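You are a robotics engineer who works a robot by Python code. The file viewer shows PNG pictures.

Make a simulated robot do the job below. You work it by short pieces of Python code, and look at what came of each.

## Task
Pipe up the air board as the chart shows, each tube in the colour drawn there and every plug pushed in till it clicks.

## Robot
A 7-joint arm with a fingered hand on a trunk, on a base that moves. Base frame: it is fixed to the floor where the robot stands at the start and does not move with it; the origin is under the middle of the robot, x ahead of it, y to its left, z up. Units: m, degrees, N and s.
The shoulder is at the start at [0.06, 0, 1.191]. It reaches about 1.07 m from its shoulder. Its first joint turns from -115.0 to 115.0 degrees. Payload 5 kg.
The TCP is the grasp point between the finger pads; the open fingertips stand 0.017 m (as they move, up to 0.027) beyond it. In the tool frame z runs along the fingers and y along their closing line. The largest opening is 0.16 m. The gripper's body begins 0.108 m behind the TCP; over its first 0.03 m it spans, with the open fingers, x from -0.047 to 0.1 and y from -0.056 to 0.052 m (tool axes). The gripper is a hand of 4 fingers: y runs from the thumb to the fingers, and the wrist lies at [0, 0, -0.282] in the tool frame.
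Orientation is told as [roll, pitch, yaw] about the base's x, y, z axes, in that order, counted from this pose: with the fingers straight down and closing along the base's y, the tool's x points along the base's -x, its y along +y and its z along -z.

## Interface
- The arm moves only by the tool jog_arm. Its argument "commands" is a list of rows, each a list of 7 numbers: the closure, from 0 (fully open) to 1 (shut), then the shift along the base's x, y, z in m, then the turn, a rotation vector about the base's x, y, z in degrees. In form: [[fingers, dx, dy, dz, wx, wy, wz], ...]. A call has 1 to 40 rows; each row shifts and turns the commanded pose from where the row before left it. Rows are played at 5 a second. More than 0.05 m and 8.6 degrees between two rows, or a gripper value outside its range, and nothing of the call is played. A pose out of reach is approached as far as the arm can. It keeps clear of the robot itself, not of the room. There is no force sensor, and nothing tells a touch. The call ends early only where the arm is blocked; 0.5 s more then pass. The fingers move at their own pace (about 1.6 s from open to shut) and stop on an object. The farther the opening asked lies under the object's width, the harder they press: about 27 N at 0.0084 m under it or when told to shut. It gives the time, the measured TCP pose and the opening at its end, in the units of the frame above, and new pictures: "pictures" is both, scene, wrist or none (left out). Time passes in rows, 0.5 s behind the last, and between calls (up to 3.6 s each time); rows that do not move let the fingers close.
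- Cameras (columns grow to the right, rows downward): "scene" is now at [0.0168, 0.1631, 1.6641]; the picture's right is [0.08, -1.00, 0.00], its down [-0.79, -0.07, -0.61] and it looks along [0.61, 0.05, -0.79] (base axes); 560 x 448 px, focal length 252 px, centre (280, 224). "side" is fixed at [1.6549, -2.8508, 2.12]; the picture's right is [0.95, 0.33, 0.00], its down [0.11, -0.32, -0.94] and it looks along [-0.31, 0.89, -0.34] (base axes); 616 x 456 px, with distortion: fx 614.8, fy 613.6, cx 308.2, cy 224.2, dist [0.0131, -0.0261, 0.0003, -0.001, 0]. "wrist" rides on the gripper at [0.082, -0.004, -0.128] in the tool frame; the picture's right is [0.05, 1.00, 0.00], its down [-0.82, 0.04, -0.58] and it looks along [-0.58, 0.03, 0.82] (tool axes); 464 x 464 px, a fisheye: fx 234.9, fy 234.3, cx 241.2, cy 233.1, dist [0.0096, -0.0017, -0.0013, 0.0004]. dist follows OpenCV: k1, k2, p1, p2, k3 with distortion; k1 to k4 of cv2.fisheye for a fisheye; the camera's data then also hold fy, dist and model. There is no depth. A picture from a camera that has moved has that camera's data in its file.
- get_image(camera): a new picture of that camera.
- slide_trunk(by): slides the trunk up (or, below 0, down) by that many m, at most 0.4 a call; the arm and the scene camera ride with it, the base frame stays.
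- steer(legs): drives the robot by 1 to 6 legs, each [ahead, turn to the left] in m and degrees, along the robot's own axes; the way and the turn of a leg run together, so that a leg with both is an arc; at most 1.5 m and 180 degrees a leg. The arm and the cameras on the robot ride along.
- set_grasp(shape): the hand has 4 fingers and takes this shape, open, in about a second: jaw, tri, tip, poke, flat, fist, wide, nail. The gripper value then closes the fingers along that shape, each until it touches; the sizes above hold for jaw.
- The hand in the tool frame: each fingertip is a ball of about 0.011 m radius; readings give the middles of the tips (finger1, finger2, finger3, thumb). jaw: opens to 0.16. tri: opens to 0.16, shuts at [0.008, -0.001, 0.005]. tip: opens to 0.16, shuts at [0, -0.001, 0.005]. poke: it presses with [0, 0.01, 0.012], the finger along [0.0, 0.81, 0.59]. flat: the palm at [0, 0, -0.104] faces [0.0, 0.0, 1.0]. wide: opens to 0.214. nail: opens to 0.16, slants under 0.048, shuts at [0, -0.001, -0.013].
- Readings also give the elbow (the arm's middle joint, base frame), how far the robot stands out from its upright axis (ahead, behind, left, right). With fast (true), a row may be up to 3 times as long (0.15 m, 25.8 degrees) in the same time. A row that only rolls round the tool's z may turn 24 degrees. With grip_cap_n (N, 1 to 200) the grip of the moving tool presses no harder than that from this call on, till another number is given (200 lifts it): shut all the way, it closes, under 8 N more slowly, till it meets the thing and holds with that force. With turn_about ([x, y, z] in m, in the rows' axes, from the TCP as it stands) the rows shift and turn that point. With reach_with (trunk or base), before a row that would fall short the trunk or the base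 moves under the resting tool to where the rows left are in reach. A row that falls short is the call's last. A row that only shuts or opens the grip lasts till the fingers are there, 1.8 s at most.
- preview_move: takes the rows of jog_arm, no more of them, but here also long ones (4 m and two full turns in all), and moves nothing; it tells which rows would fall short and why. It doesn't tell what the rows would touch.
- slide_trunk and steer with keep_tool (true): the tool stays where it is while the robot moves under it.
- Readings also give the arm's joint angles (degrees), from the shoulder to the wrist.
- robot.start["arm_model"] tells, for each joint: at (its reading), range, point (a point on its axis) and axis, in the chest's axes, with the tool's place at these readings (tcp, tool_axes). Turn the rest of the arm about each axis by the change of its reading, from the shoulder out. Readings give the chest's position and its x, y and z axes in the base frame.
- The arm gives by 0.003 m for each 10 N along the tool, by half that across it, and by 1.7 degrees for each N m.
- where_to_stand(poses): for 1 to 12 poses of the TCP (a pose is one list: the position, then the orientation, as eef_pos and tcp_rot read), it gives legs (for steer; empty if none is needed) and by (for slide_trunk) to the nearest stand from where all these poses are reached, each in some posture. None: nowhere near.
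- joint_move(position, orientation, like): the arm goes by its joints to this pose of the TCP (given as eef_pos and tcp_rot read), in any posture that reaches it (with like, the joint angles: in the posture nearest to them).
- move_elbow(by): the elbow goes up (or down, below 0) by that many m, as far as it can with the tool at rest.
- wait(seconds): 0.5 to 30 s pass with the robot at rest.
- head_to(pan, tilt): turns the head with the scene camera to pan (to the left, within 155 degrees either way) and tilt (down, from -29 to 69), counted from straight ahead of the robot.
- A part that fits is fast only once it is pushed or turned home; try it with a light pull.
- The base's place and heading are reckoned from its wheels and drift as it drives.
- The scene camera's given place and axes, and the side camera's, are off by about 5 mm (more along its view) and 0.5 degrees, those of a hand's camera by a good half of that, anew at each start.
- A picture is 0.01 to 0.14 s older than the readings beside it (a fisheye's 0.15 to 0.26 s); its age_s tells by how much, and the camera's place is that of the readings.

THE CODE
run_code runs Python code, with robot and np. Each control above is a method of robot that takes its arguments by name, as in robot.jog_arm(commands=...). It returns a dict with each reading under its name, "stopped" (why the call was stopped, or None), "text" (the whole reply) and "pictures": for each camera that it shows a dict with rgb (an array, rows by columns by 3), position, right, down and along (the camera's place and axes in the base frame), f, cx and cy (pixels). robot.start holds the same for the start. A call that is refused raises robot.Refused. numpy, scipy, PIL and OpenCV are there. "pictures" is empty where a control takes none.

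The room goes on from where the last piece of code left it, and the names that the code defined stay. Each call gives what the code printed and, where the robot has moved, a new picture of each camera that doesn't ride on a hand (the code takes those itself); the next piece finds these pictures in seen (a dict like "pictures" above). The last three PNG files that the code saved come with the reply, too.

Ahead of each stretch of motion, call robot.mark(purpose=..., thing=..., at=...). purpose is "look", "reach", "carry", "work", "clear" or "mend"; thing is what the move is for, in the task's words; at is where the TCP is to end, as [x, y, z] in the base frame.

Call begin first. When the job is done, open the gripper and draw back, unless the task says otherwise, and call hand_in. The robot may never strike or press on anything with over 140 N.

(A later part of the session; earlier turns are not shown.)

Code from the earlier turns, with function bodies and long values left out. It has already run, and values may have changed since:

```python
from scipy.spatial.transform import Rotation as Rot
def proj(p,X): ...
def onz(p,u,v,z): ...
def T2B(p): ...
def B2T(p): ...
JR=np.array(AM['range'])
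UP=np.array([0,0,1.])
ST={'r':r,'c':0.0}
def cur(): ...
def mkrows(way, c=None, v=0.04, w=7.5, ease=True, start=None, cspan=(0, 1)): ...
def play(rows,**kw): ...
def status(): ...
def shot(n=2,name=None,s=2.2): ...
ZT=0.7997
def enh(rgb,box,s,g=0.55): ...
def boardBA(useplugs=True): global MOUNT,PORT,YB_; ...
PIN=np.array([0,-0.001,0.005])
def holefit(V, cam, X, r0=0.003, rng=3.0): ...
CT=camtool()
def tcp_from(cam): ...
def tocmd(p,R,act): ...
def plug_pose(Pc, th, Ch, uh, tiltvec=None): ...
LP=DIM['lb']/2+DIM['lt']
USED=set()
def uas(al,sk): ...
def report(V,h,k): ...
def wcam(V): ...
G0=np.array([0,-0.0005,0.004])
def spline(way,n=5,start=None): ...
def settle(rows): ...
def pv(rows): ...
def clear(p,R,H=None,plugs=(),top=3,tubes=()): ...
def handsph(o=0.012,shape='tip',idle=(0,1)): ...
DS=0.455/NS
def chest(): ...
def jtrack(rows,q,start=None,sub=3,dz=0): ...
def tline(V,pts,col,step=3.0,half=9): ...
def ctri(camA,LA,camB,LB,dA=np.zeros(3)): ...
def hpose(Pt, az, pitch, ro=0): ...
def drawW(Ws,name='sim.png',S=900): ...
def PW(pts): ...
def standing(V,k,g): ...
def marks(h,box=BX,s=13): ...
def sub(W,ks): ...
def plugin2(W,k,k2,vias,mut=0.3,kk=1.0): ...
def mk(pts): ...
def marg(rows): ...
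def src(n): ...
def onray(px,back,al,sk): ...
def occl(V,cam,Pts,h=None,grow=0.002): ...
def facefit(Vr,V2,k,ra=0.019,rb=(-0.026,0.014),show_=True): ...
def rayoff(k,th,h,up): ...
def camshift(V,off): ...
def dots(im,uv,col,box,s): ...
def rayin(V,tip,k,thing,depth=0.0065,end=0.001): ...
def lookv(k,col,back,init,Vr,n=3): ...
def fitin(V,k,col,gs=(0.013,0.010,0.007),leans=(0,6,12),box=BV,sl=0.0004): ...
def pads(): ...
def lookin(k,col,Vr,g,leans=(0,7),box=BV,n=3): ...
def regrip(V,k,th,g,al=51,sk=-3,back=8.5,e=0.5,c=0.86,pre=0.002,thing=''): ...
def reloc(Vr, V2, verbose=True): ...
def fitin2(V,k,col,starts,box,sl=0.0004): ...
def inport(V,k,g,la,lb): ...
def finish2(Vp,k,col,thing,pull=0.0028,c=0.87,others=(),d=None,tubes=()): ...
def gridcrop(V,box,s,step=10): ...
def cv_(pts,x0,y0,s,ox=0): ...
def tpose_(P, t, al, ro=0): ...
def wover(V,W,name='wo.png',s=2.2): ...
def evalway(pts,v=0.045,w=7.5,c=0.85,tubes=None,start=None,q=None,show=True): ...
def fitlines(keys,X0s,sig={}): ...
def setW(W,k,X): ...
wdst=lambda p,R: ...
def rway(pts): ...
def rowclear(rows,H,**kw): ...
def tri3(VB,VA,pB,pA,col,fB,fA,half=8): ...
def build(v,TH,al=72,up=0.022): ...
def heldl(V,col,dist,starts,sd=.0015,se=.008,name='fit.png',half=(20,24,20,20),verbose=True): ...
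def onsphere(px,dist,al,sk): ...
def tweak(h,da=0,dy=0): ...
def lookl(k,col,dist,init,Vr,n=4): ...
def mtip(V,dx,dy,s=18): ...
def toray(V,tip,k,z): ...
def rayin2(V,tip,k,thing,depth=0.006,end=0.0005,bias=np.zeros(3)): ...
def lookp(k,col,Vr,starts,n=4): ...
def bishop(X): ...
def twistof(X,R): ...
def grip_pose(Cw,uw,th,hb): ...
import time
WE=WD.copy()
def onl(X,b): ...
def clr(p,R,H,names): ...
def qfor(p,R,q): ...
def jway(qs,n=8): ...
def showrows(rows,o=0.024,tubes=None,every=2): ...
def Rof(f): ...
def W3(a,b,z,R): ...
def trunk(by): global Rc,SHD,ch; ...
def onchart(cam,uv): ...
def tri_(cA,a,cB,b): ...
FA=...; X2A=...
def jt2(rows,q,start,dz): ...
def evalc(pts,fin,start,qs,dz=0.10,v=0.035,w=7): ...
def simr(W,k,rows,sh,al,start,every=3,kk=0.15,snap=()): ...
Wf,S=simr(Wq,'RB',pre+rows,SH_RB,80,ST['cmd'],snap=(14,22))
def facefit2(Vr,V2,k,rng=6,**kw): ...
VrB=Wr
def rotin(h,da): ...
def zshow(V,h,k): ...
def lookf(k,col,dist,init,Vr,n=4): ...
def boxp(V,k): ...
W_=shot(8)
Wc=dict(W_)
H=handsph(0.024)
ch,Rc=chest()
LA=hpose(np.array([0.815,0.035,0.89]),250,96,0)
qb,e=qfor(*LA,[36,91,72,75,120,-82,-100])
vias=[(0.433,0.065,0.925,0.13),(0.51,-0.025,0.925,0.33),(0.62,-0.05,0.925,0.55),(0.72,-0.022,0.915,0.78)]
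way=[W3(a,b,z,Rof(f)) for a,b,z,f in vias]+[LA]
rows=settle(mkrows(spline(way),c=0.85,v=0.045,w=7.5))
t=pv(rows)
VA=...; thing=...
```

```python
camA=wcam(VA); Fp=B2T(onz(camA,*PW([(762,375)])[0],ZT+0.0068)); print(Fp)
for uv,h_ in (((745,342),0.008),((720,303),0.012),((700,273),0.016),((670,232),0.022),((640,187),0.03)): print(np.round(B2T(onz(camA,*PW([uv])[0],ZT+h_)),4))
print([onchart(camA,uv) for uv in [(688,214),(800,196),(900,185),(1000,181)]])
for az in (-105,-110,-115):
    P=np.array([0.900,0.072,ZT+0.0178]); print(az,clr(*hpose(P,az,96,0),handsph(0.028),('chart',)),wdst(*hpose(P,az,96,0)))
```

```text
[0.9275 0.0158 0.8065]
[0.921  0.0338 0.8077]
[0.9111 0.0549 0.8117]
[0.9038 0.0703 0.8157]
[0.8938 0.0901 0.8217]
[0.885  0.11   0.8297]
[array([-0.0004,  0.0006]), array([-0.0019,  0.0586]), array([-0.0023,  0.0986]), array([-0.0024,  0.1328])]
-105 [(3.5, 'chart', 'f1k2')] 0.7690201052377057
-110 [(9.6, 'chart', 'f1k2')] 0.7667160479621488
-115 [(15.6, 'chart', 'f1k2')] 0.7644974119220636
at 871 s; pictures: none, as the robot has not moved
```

```python
HB=hpose(np.array([0.899,0.066,0.848]),-108,96,0)
rows=settle(mkrows([HB],v=0.03,w=5)); print(rowclear(rows,handsph(0.028)),pv(rows))
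play(rows); status(); robot.get_image(camera='wrist'); VB=shot(5,'w.png')
```

```text
[(58.0, 'chart', 'f10'), (43.6, 'chart', 'f1k1'), (29.5, 'chart', 'f1k1'), (21.5, 'chart', 'f1k2'), (13.7, 'chart', 'f1k2'), (13.7, 'chart', 'f1k2')] every row is in reach
t 872.5 tcp [0.806  0.4109 0.8537] T [0.9025 0.0633 0.8537] rot [-0.1, 5.7, -85.1] open 0.0264 | meas-cmd mm [ 3.2 -0.7  0.7] deg [-0.31  0.07 -0.09] q [15.0, 98.5, 61.4, 41.3, 131.4, -72.0, -119.4]
at 873 s; pictures: scene, side, w.png
```

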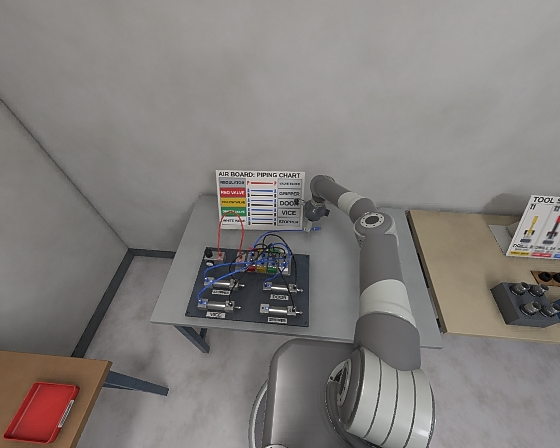

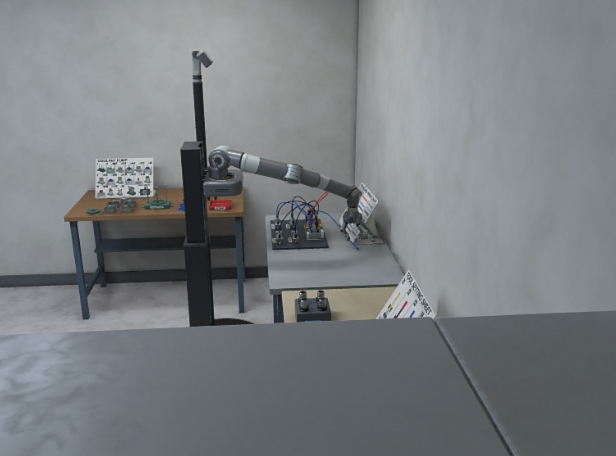

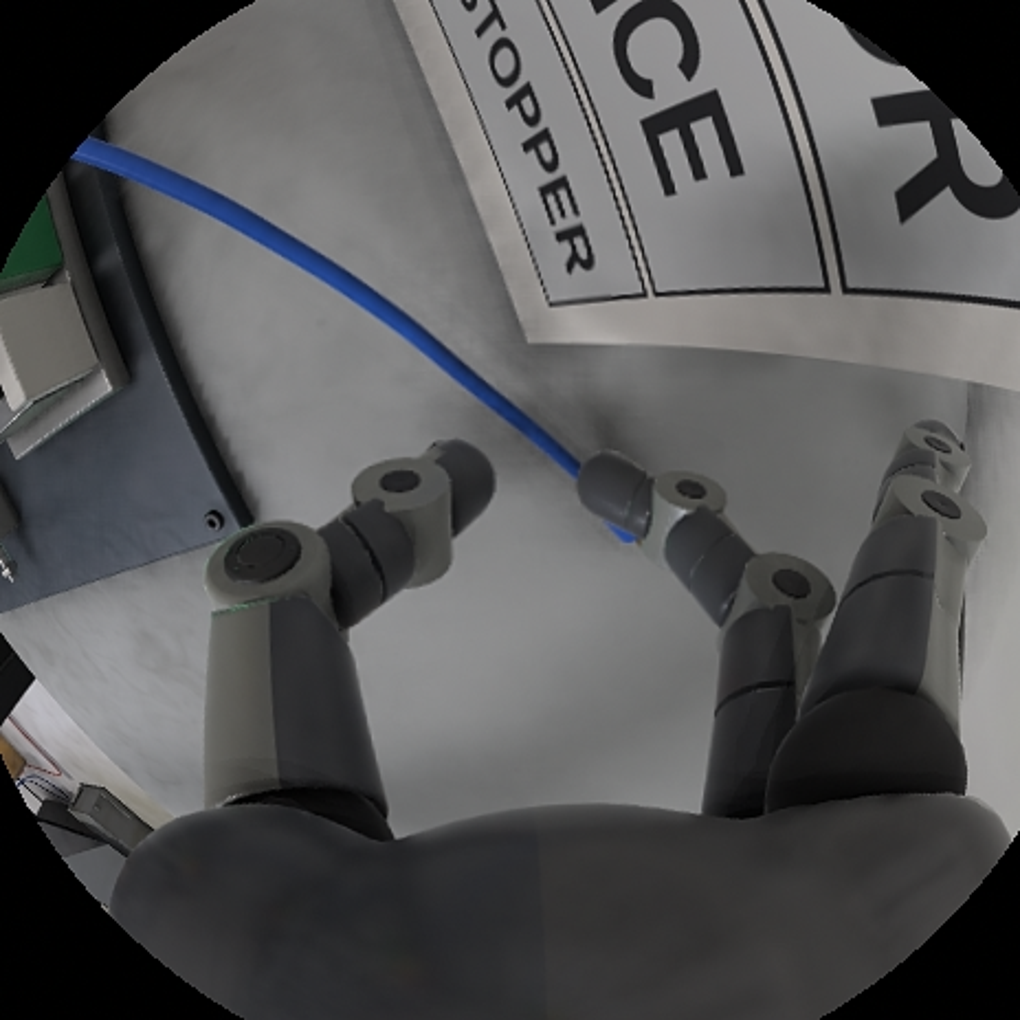

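```python
camB=wcam(VB)
LB_,wB=tline(VB,PW([(330,272),(400,322),(450,363),(510,412),(570,464)]),'b',half=8); LA_,wA=tline(VA,PW([(590,120),(640,187),(670,232),(700,273),(720,303),(740,335)]),'b',half=6)
X_=ctri(camB,LB_,camA,LA_); X3A=B2T(X_[X_[:,3]<0.5,:3])
for x in X3A[::-3]: print('behind ferrule %.0f'%(np.linalg.norm(x-Fp)*1e3-18.5),np.round(x,4),'h %.1f'%((x[2]-ZT)*1e3))
print('corner',tri_(camB,(528,342),camA,(688,214)),'screw',tri_(camB,(213,520),camA,(366,382)))
print([onchart(camB,uv) for uv in [(528,342),(700,345),(850,362),(1000,388)]])
```

```text
behind ferrule 22 [0.9118 0.0527 0.8113] h 11.6
behind ferrule 31 [0.9079 0.0605 0.8143] h 14.6
behind ferrule 39 [0.9042 0.0678 0.8169] h 17.2
behind ferrule 48 [0.9006 0.0748 0.8198] h 20.1
behind ferrule 56 [0.8971 0.0814 0.8225] h 22.8
behind ferrule 63 [0.8937 0.0878 0.8256] h 25.9
behind ferrule 71 [0.8907 0.0939 0.8286] h 28.9
behind ferrule 78 [0.8878 0.0999 0.8315] h 31.8
behind ferrule 85 [0.8853 0.1057 0.8347] h 35.0
behind ferrule 91 [0.8828 0.1113 0.8374] h 37.7
behind ferrule 98 [0.8804 0.1167 0.8399] h 40.2
behind ferrule 104 [0.8779 0.1218 0.8424] h 42.7
behind ferrule 110 [0.8753 0.1266 0.845 ] h 45.3
behind ferrule 116 [0.8728 0.1313 0.8475] h 47.8
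behind ferrule 122 [0.8703 0.1359 0.8501] h 50.4
corner (array([0.909 , 0.0978, 0.7989]), np.float64(2.504497225998467)) screw (array([0.75  , 0.0678, 0.8077]), np.float64(2.337801448471479))
[array([0.0023, 0.0007]), array([0.0027, 0.0851]), array([0.0021, 0.1234]), array([0.002 , 0.1517])]
at 873 s; pictures: none, as the robot has not moved
```

```python
act=tcp_from(camB); P=onl(X3A,0.0635); P[0]-=0.001; P[2]=ZT+0.0172; print(P)
p,R=hpose(P,-104,95,0); print(clr(p,R,handsph(0.026),('chart','table')),B2T(p-act[0]),wdst(p,R))
pc,Rcm=tocmd(p,R,act)
rows=mkrows([(pc+UP*0.014,Rcm),(pc,Rcm)],c=0.85,v=0.012,w=3); print(len(rows),pv(rows))
play(rows+[[0.85,0,0,0,0,0,0]]); status(); robot.get_image(camera='wrist'); VC=shot(3); print(B2T(cur()[0]+cur()[1]@PIN),pads())
camC=wcam(VC); box=np.array([150,130,330,320]); im=enh(VC['rgb'],box,5,.55)
dots(im,proj(camC,T2B(X3A)),(255,0,0),box,5); dots(im,proj(camC,T2B(np.array([Fp]))),(0,255,0),box,5)
dots(im,proj(CT,np.array([PIN,VC['tips'][1],VC['tips'][3]])),(0,255,255),box,5); im.save('b.png')
```

```text
[0.9054 0.0635 0.8169]
[(0.8, 'table', 'thn'), (10.1, 'chart', 'f1k2')] [ 0.0031 -0.0008 -0.0311] 0.775463957749914
4 every row is in reach
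t 873.7 tcp [0.8088 0.4107 0.8227] T [0.905  0.062  0.8227] rot [0.0, 5.2, -80.9] open 0.0264 | meas-cmd mm [ 2.9 -1.4  0.8] deg [0.   0.18 0.06] q [10.8, 103.2, 63.1, 31.4, 131.7, -73.1, -127.8]
[0.9041 0.0627 0.8177] (np.float64(47.7), [[0.0001, 0.0232, 0.0062], [0.0, -0.0245, 0.0042]])
at 874 s; pictures: scene, side, b.png
```

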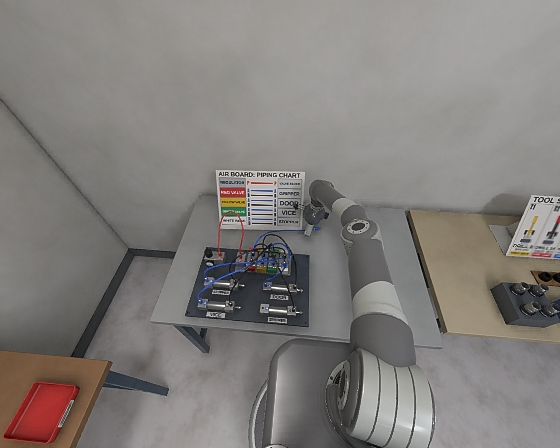

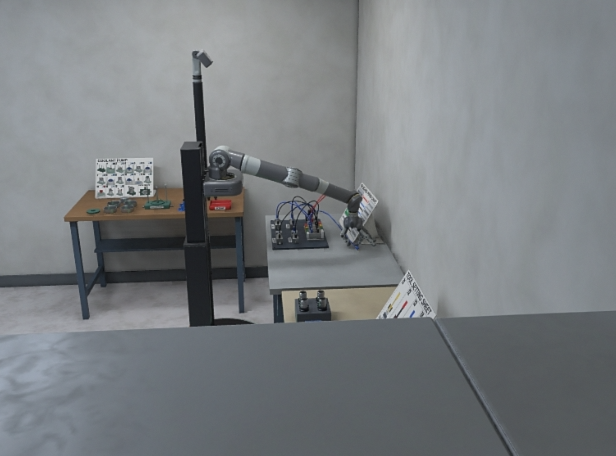

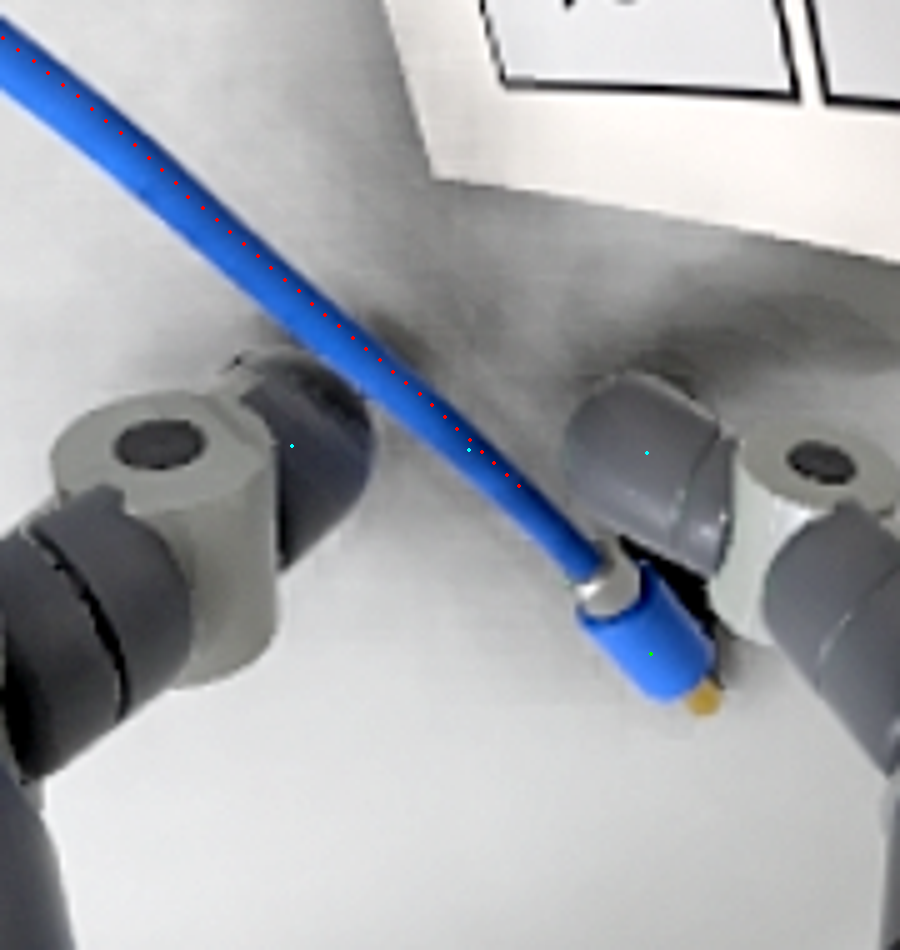

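```python
play([[1,0,0,0,0,0,0]],grip_cap_n=8); print(pads(),ST['r']['opening'])
robot.mark(purpose='carry',thing=thing,at=[float(x) for x in PORT['grA']+UP*0.1])
p0_,R0_=ST['cmd']; L1=(p0_+T2B(np.array([-0.022,-0.008,0.06])),R0_)
rows1=mkrows([(p0_+T2B(np.array([-0.004,-0.002,0.010])),R0_),L1],c=1,v=0.018,w=5); print(len(rows1),rowclear(rows1,handsph(0.006)))
play(rows1); status(); print(pads()); robot.get_image(camera='wrist'); VE=shot(3,'w.png')
```

```text
(np.float64(27.7), [[0.0003, 0.0116, 0.0077], [-0.0001, -0.0158, 0.004]]) 0.0023
5 [(8.1, 'table', 'thn'), (12.1, 'chart', 'f1k2'), (17.5, 'chart', 'f1k1'), (18.9, 'chart', 'f1k1'), (19.6, 'chart', 'f1k1')]
t 876.7 tcp [0.7918 0.3957 0.8819] T [0.8835 0.0549 0.8819] rot [0.1, 5.2, -80.9] open 0.0 | meas-cmd mm [ 3.  -0.4  0. ] deg [0.02 0.08 0.05] q [20.6, 93.5, 60.6, 53.5, 129.5, -71.6, -117.8]
(np.float64(24.6), [[0.0001, 0.0106, 0.0064], [0.0006, -0.0139, 0.0042]])
at 877 s; pictures: scene, side, w.png
```

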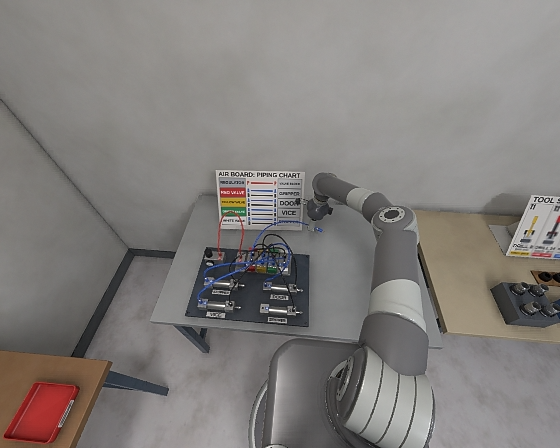

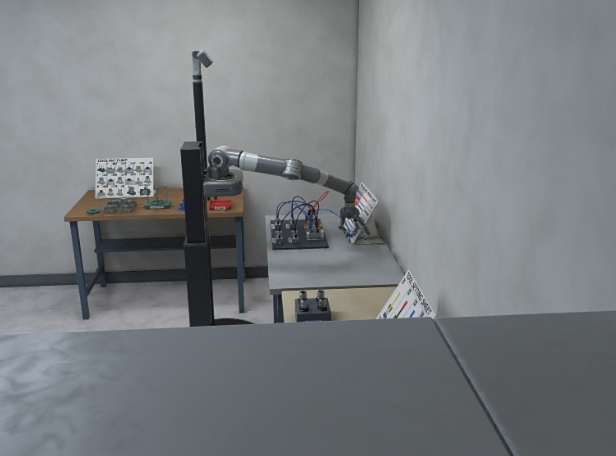

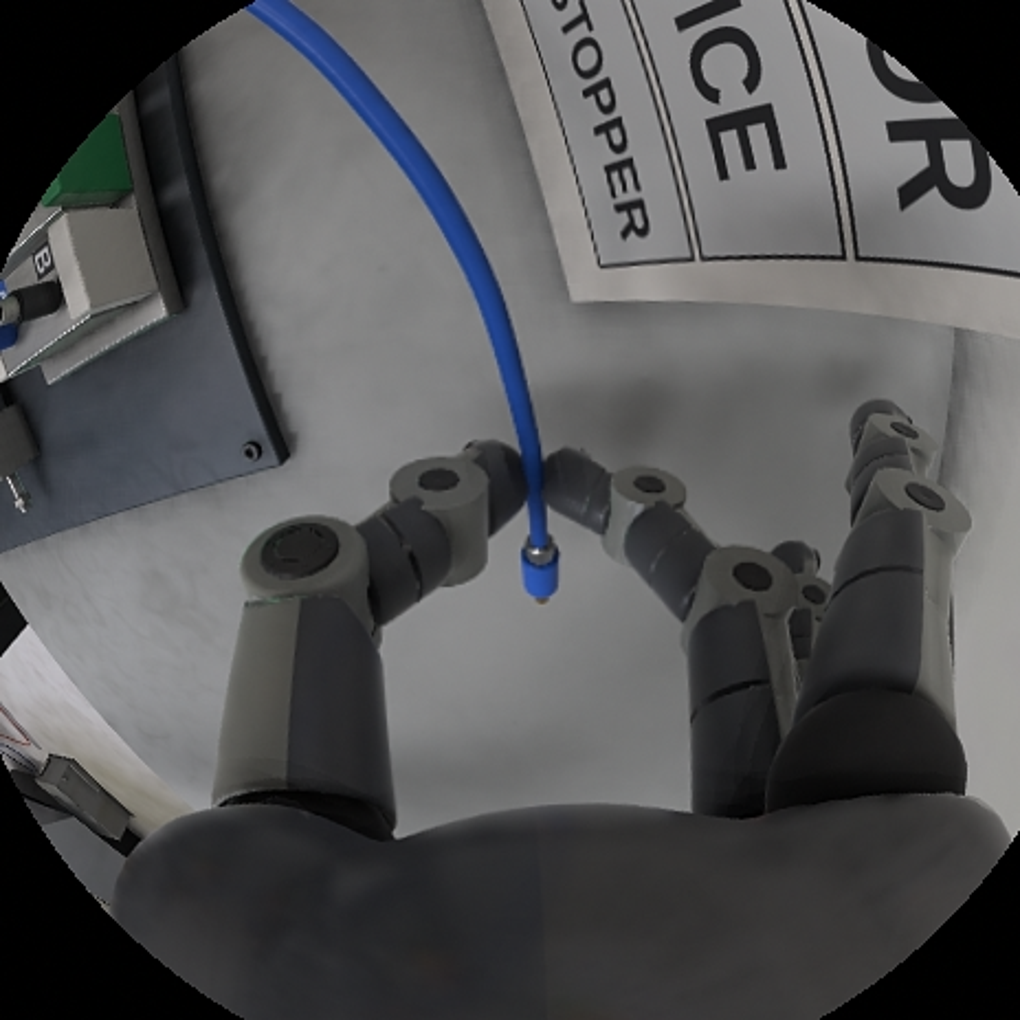

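```python
VE['cam']=wcam(VE); DST=0.053
h=heldl(VE,'b',DST,[onsphere(PW([(541,574)])[0],DST,a_,2) for a_ in (62,70,78)],sd=.004,se=.006); print(np.linalg.norm(h[0]-G0))
TH=-35; u_=uas(77,3); h_=(np.array([0,-0.0016,0.005])+u_*DST,u_); fin=plug_pose(PORT['grA']+UP*(LP+0.028),TH,*h_); print(B2T(fin[0]))
def evalc(pts,fin,start,qs,dz=0,v=0.036,w=7,root=(0.671,0.315,0.886)):
    rows=settle(mkrows(spline(mk(pts)+[fin],start=start),c=1,v=v,w=w,start=start)); tr=jtrack(rows,qs,start=start,dz=dz); p,R=start; Q=np.array([x for x,_,_ in tr])
    for i,row in enumerate(rows):
        p=p+row[1:4]; R=Rot.from_rotvec(np.radians(row[4:7])).as_matrix()@R; z=B2T(R[:,2])
        if i%2==0 or i==len(rows)-1: print(i,np.round(B2T(p),3),'tilt %.0f to %.0f'%(np.degrees(np.arccos(-z[2])),np.degrees(np.arctan2(z[1],z[0]))),'root %.3f'%np.linalg.norm(B2T(p)-root),'wd %.2f'%wdst(p-UP*dz,R),np.round(Q[i]).astype(int).tolist(),'el',np.round(tr[i][2]+UP*dz,2),clear(p,R,handsph(0.004),top=1,plugs=USED,tubes=TWx)[0])
    print('rows',len(rows),'margin',np.round(np.minimum(Q-JR[:,0],JR[:,1]-Q).min(0)).astype(int).tolist(),'err %.4f'%max(e for _,e,_ in tr),'maxstep %.0f'%np.abs(np.diff(Q,axis=0)).max()); return rows
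TWx=WE.tubes(skip=('RA',))
pts=[(0.845,0.095,1.0,243,95,0),(0.78,0.17,1.135,218,97,0),(0.68,0.255,1.205,188,106,0),(0.57,0.295,1.185,162,128,0),(0.49,0.28,1.08,148,152,0)]
rows=evalc(pts,fin,ST['cmd'],np.array(ST['r']['joint angles'])); print(pv(rows))
```

```text
alpha 64.3 skew 8.1 e -5.7 back 54.8 y -3.6 tip [-73.6   7.1  32.9] cost 901 725
   alpha 73.3 skew 5.1 e 2.1 back 51.3 y -0.2 tip [-71.6   6.   27.6] cost 490 725
   alpha 73.2 skew 4.9 e 1.4 back 50.2 y -0.0 tip [-70.7   5.9  26.8] cost 483 725
0.05024558179100622
[0.4716 0.2413 0.9538]
0 [0.876 0.061 0.899] tilt 5 to 73 root 0.327 wd 0.72 [22, 91, 60, 58, 130, -71, -114] el [ 0.55 -0.13  1.34] (19.2, 'chart', 'f1k1')
2 [0.858 0.08  0.965] tilt 5 to 67 root 0.310 wd 0.69 [24, 82, 60, 69, 132, -72, -100] el [ 0.54 -0.14  1.4 ] (35.0, 'chart', 'f10')
4 [0.838 0.104 1.029] tilt 5 to 60 root 0.304 wd 0.66 [25, 74, 60, 77, 136, -72, -88] el [ 0.53 -0.14  1.45] (73.6, 'chart', 'f10')
6 [0.812 0.134 1.088] tilt 6 to 50 root 0.306 wd 0.63 [24, 65, 60, 84, 140, -71, -74] el [ 0.52 -0.13  1.51] (124.6, 'YB', 'thk2')
8 [0.78  0.169 1.14 ] tilt 7 to 38 root 0.312 wd 0.60 [23, 56, 61, 91, 144, -68, -58] el [ 0.49 -0.11  1.56] (119.8, 'YB', 'thn')
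10 [0.738 0.209 1.18 ] tilt 10 to 24 root 0.320 wd 0.57 [21, 46, 60, 99, 146, -63, -40] el [ 0.46 -0.09  1.62] (123.0, 'YB', 'thn')
12 [0.692 0.245 1.205] tilt 14 to 11 root 0.327 wd 0.52 [16, 36, 58, 108, 144, -56, -20] el [ 0.42 -0.05  1.67] (134.3, 'YB', 'f30')
14 [0.646 0.273 1.215] tilt 21 to -0 root 0.333 wd 0.48 [6, 26, 52, 116, 139, -51, 4] el [ 0.37 -0.    1.7 ] (128.5, 'YA', 'f30')
16 [0.6   0.29  1.208] tilt 30 to -11 root 0.330 wd 0.45 [-10, 23, 44, 122, 129, -54, 36] el [0.34 0.04 1.71] (129.8, 'YA', 'f30')
18 [0.556 0.295 1.18 ] tilt 41 to -20 root 0.316 wd 0.43 [-28, 28, 37, 125, 124, -70, 68] el [0.35 0.1  1.69] (129.3, 'YA', 'f30')
20 [0.514 0.292 1.134] tilt 52 to -28 root 0.294 wd 0.44 [-46, 39, 28, 124, 128, -87, 95] el [0.35 0.19 1.64] (96.0, 'GB', 'thn')
22 [0.482 0.279 1.072] tilt 64 to -32 root 0.267 wd 0.47 [-60, 54, 19, 118, 134, -97, 114] el [0.33 0.28 1.56] (60.0, 'GB', 'thn')
24 [0.472 0.258 1.004] tilt 72 to -34 root 0.238 wd 0.51 [-67, 68, 13, 111, 137, -100, 124] el [0.31 0.33 1.48] (33.4, 'GB', 'thk2')
26 [0.472 0.241 0.954] tilt 77 to -35 root 0.223 wd 0.55 [-71, 78, 9, 103, 139, -102, 129] el [0.29 0.35 1.41] (31.1, 'GB', 'th2')
27 [0.472 0.241 0.954] tilt 77 to -35 root 0.223 wd 0.55 [-71, 78, 9, 103, 139, -102, 129] el [0.29 0.35 1.41] (31.1, 'GB', 'th2')
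rows 28 margin [41, 41, 86, 22, 18, 62, 43] err 0.0001 maxstep 17
every row is in reach
at 877 s; pictures: scene, side, fit.png
```

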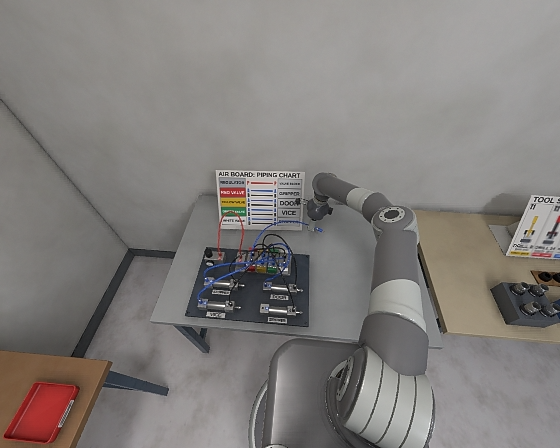

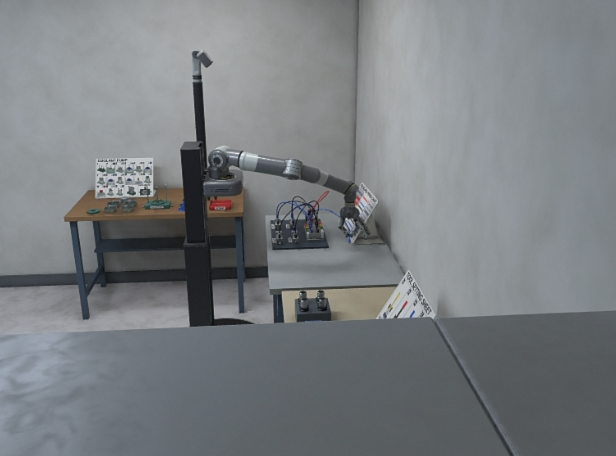

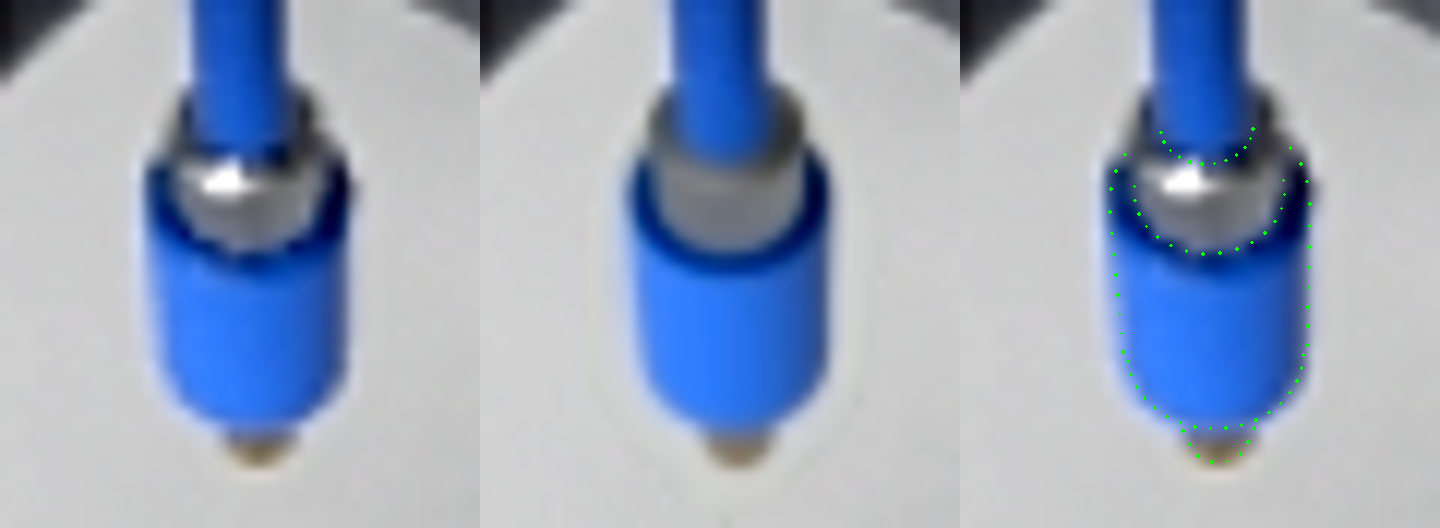

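```python
t0=time.time(); DST=0.051; SH_RA=0.455-0.033
u_=uas(78,4); h_=(np.array([0,-0.0016,0.005])+u_*DST,u_); fin=plug_pose(PORT['grA']+UP*(LP+0.026),TH,*h_)
rows=settle(mkrows(spline(mk(pts)+[fin]),c=1,v=0.036,w=7))
Wq=sub(WE,['RB','RA','YA','GB','WB']); p,R=ST['cmd']; X=Wq.X('RA'); i=int(SH_RA/DS); t_=X[i+1]-X[i]
Wq.move('RA',SH_RA,[(X[i]+t_*(SH_RA/DS-i),t_/np.linalg.norm(t_)),(B2T(p+R@PIN),B2T(R@uas(75,0)))],kk=0.15,visc=1.0,h=0.014,it=70,mut=0.5)
Wg,S=simr(Wq,'RA',rows,SH_RA,77,ST['cmd'],snap=(10,18)); print(time.time()-t0); drawW(S+[Wg])
```

```text
0 [0.876 0.062 0.894] tip [ 0.86  -0.007  0.863] {} [(19.2, 'chart', 'f1k1')]
3 [0.847 0.092 0.993] tip [0.82  0.027 0.963] {} [(52.8, 'chart', 'f10')]
6 [0.812 0.135 1.084] tip [0.769 0.078 1.056] {} [(58.8, 'own', 'thk1')]
9 [0.759 0.191 1.158] tip [0.701 0.149 1.13 ] {} [(59.3, 'own', 'th0')]
12 [0.691 0.247 1.201] tip [0.624 0.23  1.169] {} [(60.3, 'own', 'th0')]
15 [0.624 0.284 1.209] tip [0.561 0.289 1.167] {} [(60.8, 'own', 'th0')]
18 [0.558 0.295 1.175] tip [0.51  0.309 1.117] {} [(59.9, 'own', 'th0')]
21 [0.498 0.284 1.098] tip [0.471 0.295 1.028] {} [(59.1, 'own', 'th0')]
24 [0.477 0.256 0.999] tip [0.468 0.261 0.923] {} [(31.4, 'GB', 'thk2')]
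27 [0.476 0.239 0.949] tip [0.477 0.241 0.872] {} [(29.5, 'GB', 'th2')]
13.993061304092407
at 877 s; pictures: sim.png
```

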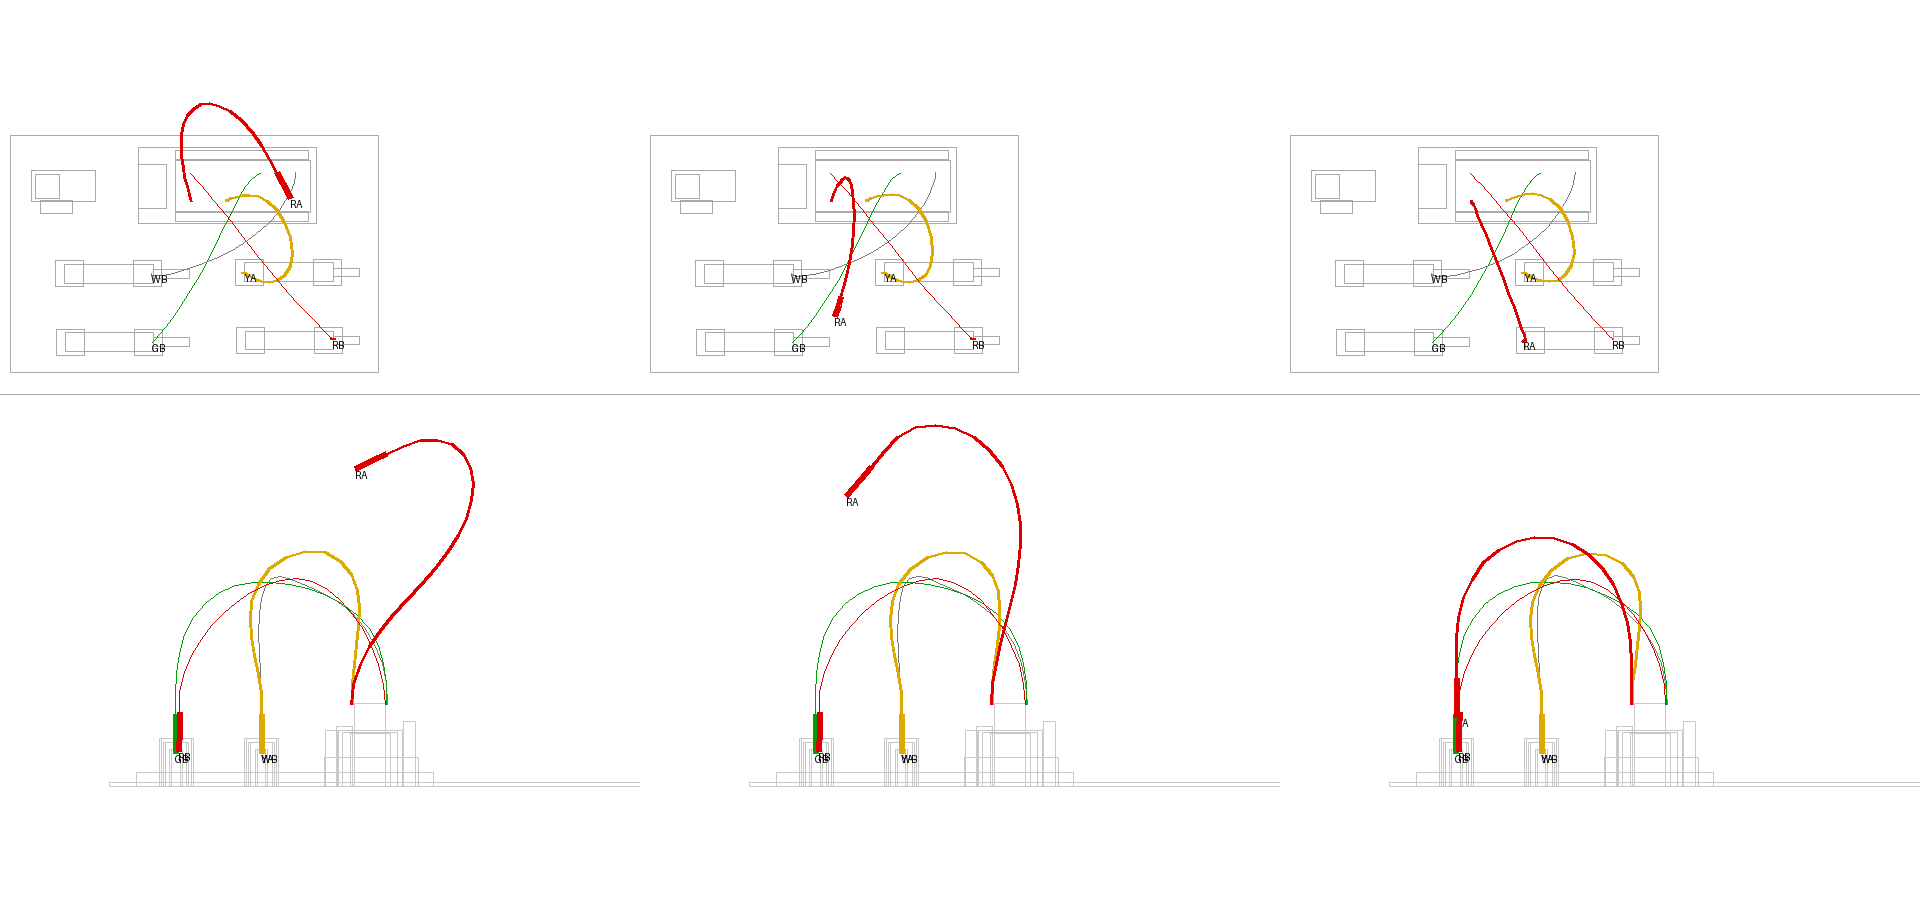

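```python
t=pv(rows); print(t)
if t.startswith('every'):
    robot.mark(purpose='carry',thing=thing,at=[float(x) for x in fin[0]])
    play(rows); status(); print(pads()); robot.get_image(camera='wrist'); V=shot(6,'w.png')
```

```text
every row is in reach
t 882.8 tcp [0.3428 0.4038 0.9512] T [0.4733 0.2378 0.9512] rot [-17.9, 77.2, 149.6] open 0.0 | meas-cmd mm [ 3.  -2.6  1.5] deg [-0.05  0.22 -0.05] q [-71.8, 79.3, 7.9, 102.4, 139.7, -102.1, 129.8]
(np.float64(23.0), [[-0.0001, 0.0089, 0.0071], [0.0006, -0.0139, 0.0042]])
at 883 s; pictures: scene, side, w.png
```

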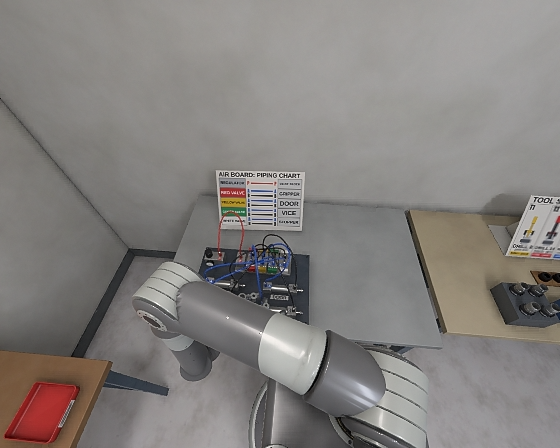

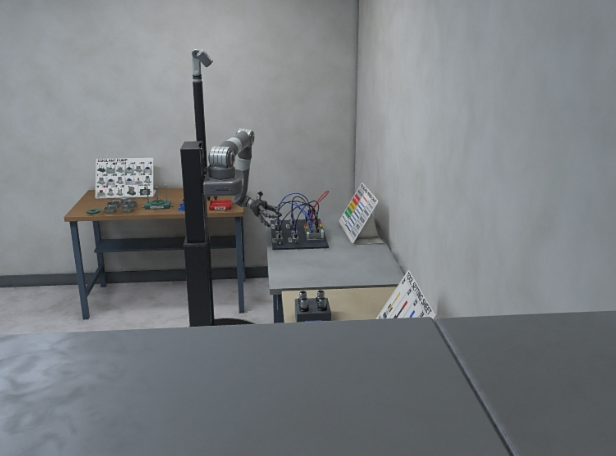

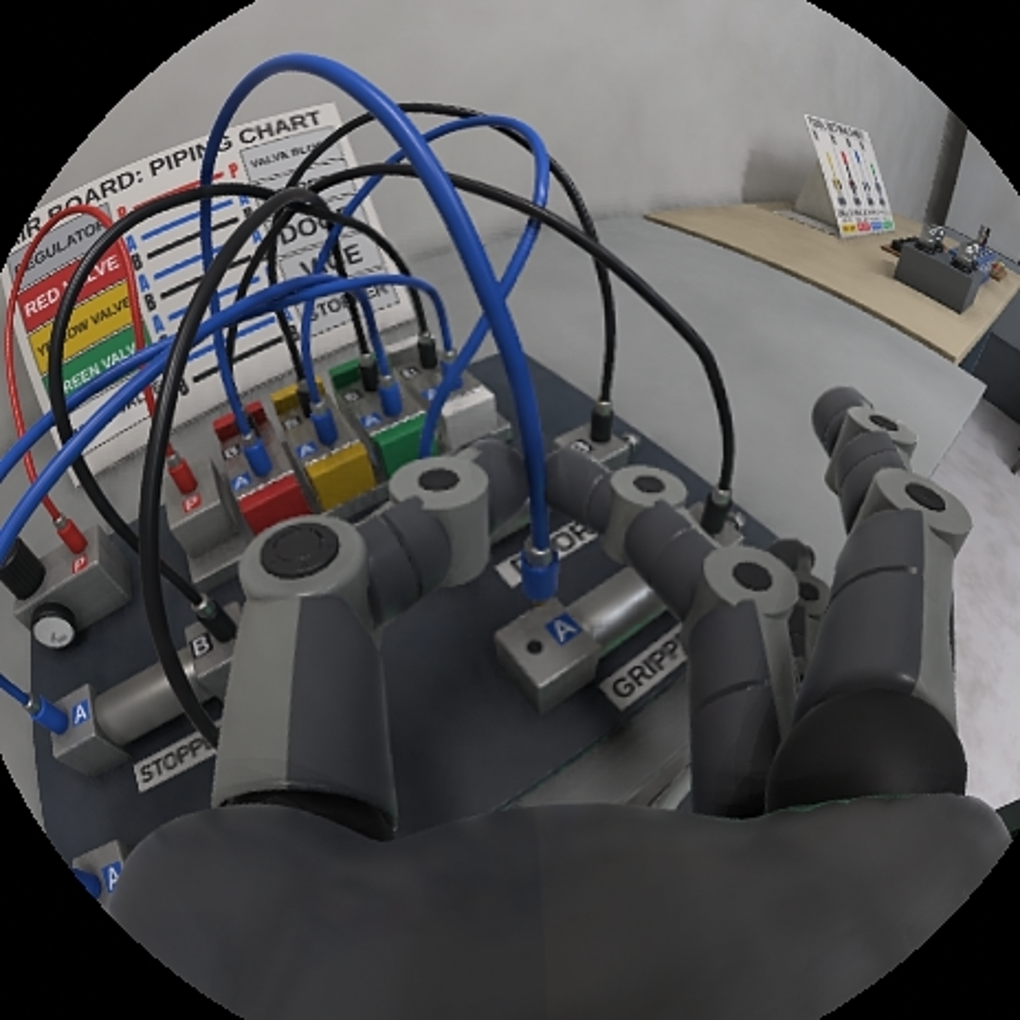

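```python
V=shot(8); V['cam']=wcam(V); hf=holefit(V,V['cam'],PORT['grA'],0.0034,rng=7.0); print(hf, proj(V['cam'],PORT['grA']))
camshift(V,onz(V['cam'],*hf[0],PORT['grA'][2])-PORT['grA']); print('vis-enc',np.round(B2T(tcp_from(V['cam'])[0]-cur()[0])*1e3,1))
h=heldl(V,'b',DST,[onsphere(PW([(541,575)])[0],DST,a_,3) for a_ in (70,76,82)],sd=.003,se=.008); V['tip'],_=report(V,h,'grA'); VrA=V; print(np.linalg.norm(h[0]-G0))
```

```text
(array([242.7264, 294.0238]), np.float64(0.003469429769343049), 0.13257870122814577, 32) [243.8451 294.931 ]
vis-enc [-1.1  1.8 -0.5]
   alpha 74.1 skew 5.7 e 1.7 back 51.6 y -1.0 tip [-72.3   6.   26.4] cost 1217 810
   alpha 74.1 skew 5.7 e 1.5 back 51.2 y -1.0 tip [-71.9   6.   26.1] cost 1214 810
   alpha 74.1 skew 5.6 e 1.9 back 51.7 y -1.0 tip [-72.4   5.9  26.5] cost 1214 810
tip-hole (a,b,z) mm [ 3.7 -6.8 27.3] lean (a,b) deg [ 2.  -3.6]
0.05119685174798414
at 883 s; pictures: fit.png
```

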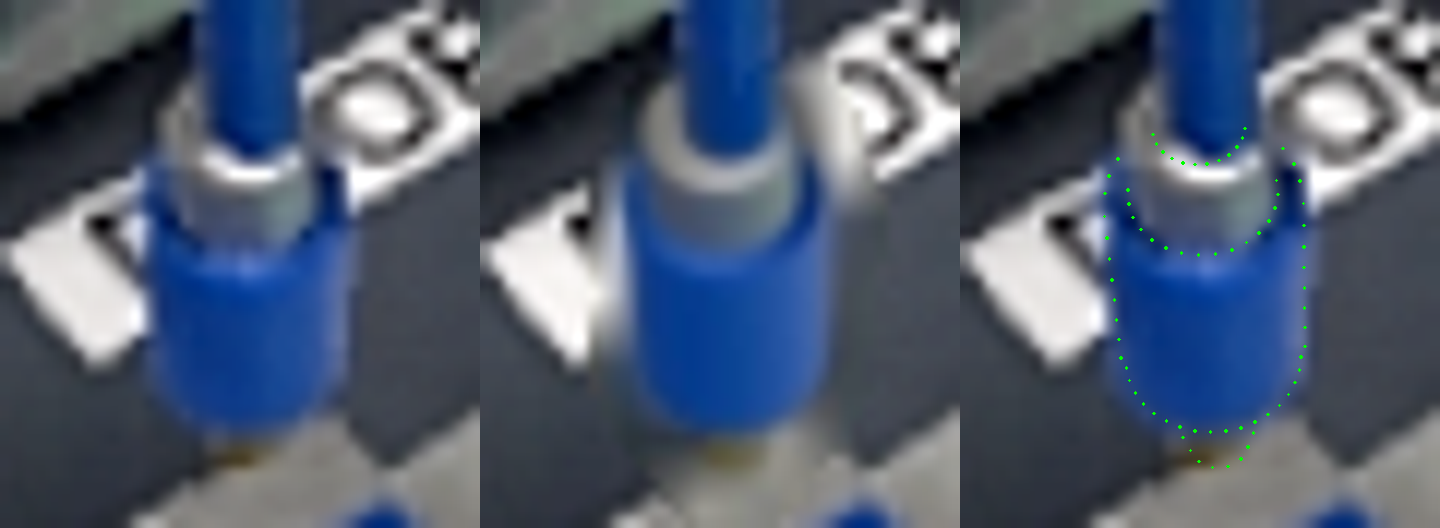

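```python
h2=(h[0],uas(74,3.2)); act=tcp_from(V['cam']); off=rayoff('grA',TH,h2,0.006)*0.006
p,R=plug_pose(PORT['grA']+off+UP*(LP+0.006),TH,*h2); pc,Rcm=tocmd(p,R,act); rows=settle(mkrows([(pc,Rcm)],v=0.009,w=4)); print(len(rows),B2T(p-act[0]),pv(rows))
play(rows); status()
V,h=lookf('grA','b',DST,h2,VrA,n=5)
```

```text
5 [-0.0023  0.0058 -0.0207] every row is in reach
t 884.1 tcp [0.3384 0.4119 0.9297] T [0.4724 0.2469 0.9297] rot [-11.2, 73.7, 156.4] open 0.0 | meas-cmd mm [3.  1.1 0.8] deg [-0.09  0.21  0.1 ] q [-70.2, 80.1, 9.4, 101.3, 136.6, -99.2, 127.6]
coarse [ 0.8   1.5  -0.75]
face shift (a,b) mm [ 0.35 -0.04] gain 0.97 rms 1.49 n 5567
   alpha 75.1 skew 4.2 e 2.3 back 50.7 y 0.1 tip [-71.8   5.1  25.5] cost 653 738
   alpha 75.2 skew 4.3 e 2.4 back 50.8 y 0.1 tip [-71.9   5.2  25.5] cost 651 738
tip-hole (a,b,z) mm [-2.8  2.7  5.6] lean (a,b) deg [-1.5 -0.3]
(np.float64(23.0), [[-0.0001, 0.0089, 0.0071], [0.0006, -0.0139, 0.0042]]) vis-cmd [ 1.1 -0.9  0.4]
at 884 s; pictures: scene, side, fit.png, z.png
```

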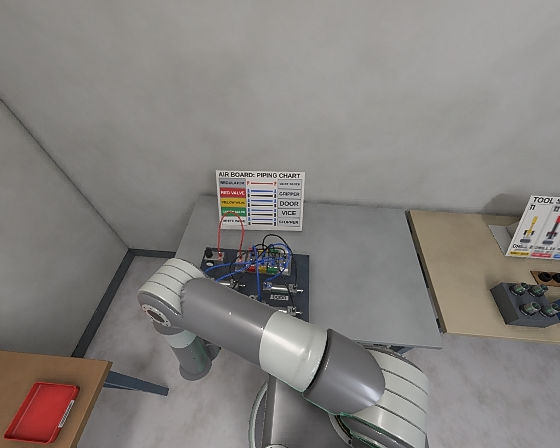

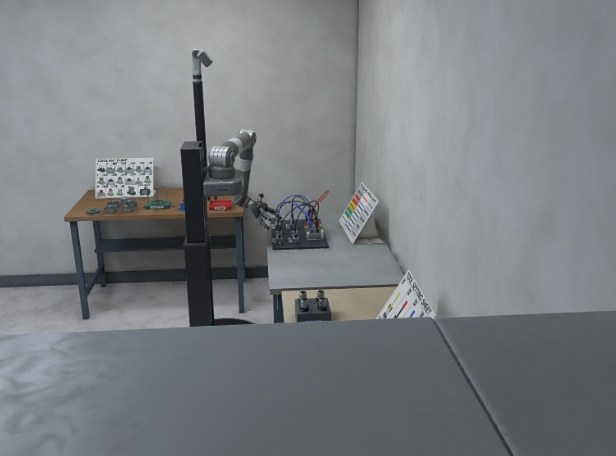

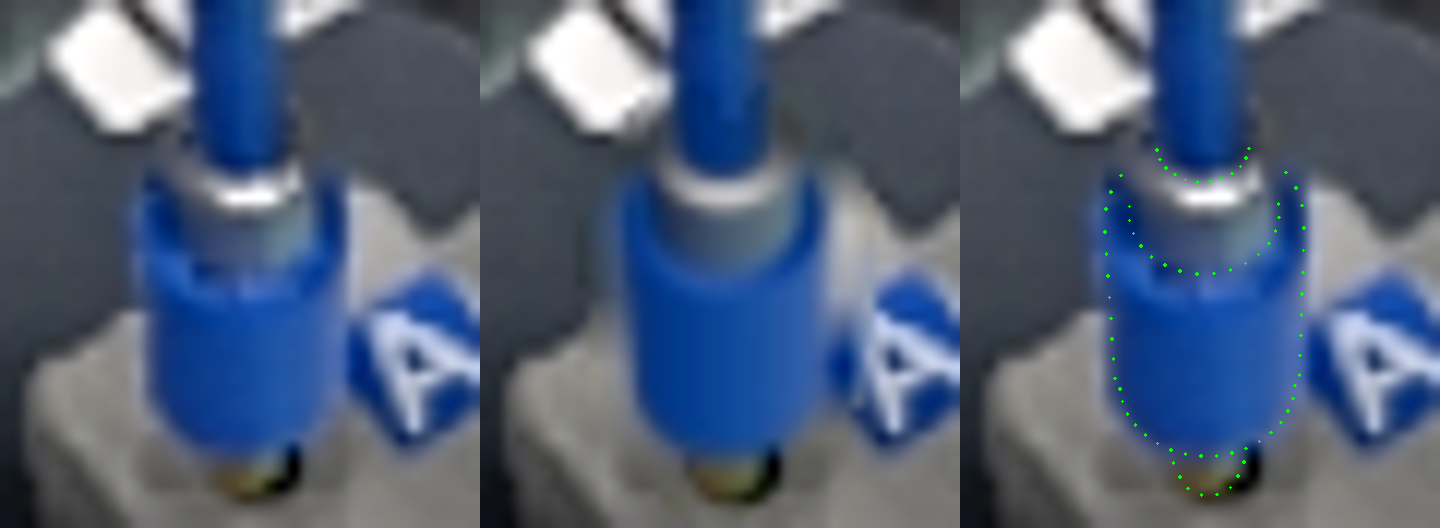

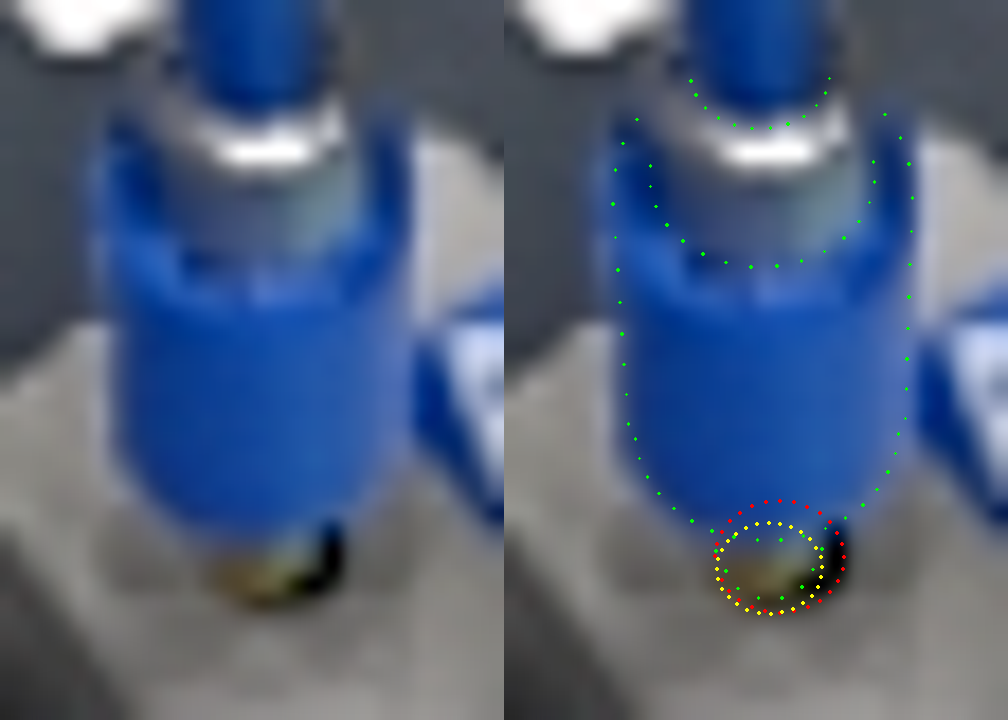

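```python
toray(V,mtip(V,-3,-3),'grA',0.0015); V,h=lookf('grA','b',DST,h,VrA,n=5)
```

```text
move [ 1.9 -2.3 -4.2]
t 884.7 tcp [0.3409 0.4088 0.9257] T [0.4735 0.2431 0.9257] rot [-11.2, 73.7, 156.3] open 0.0 | meas-cmd mm [ 2.8 -0.7  1. ] deg [-0.09  0.21  0.  ] q [-69.4, 80.6, 9.8, 101.3, 136.0, -99.7, 128.3]
coarse [ 0.87  1.5  -1.5 ]
face shift (a,b) mm [ 0.25 -0.02] gain 0.96 rms 1.38 n 5567
   alpha 74.9 skew 6.0 e 2.0 back 50.7 y -1.2 tip [-71.7   6.2  25.4] cost 702 766
   alpha 74.9 skew 6.1 e 2.0 back 50.7 y -1.3 tip [-71.6   6.2  25.4] cost 703 766
tip-hole (a,b,z) mm [-1.7 -0.6  1.2] lean (a,b) deg [-2.2 -1.9]
(np.float64(23.0), [[-0.0001, 0.0089, 0.0071], [0.0006, -0.0139, 0.0042]]) vis-cmd [ 0.8 -1.2 -0.1]
at 885 s; pictures: scene, side, fit.png, z.png
```

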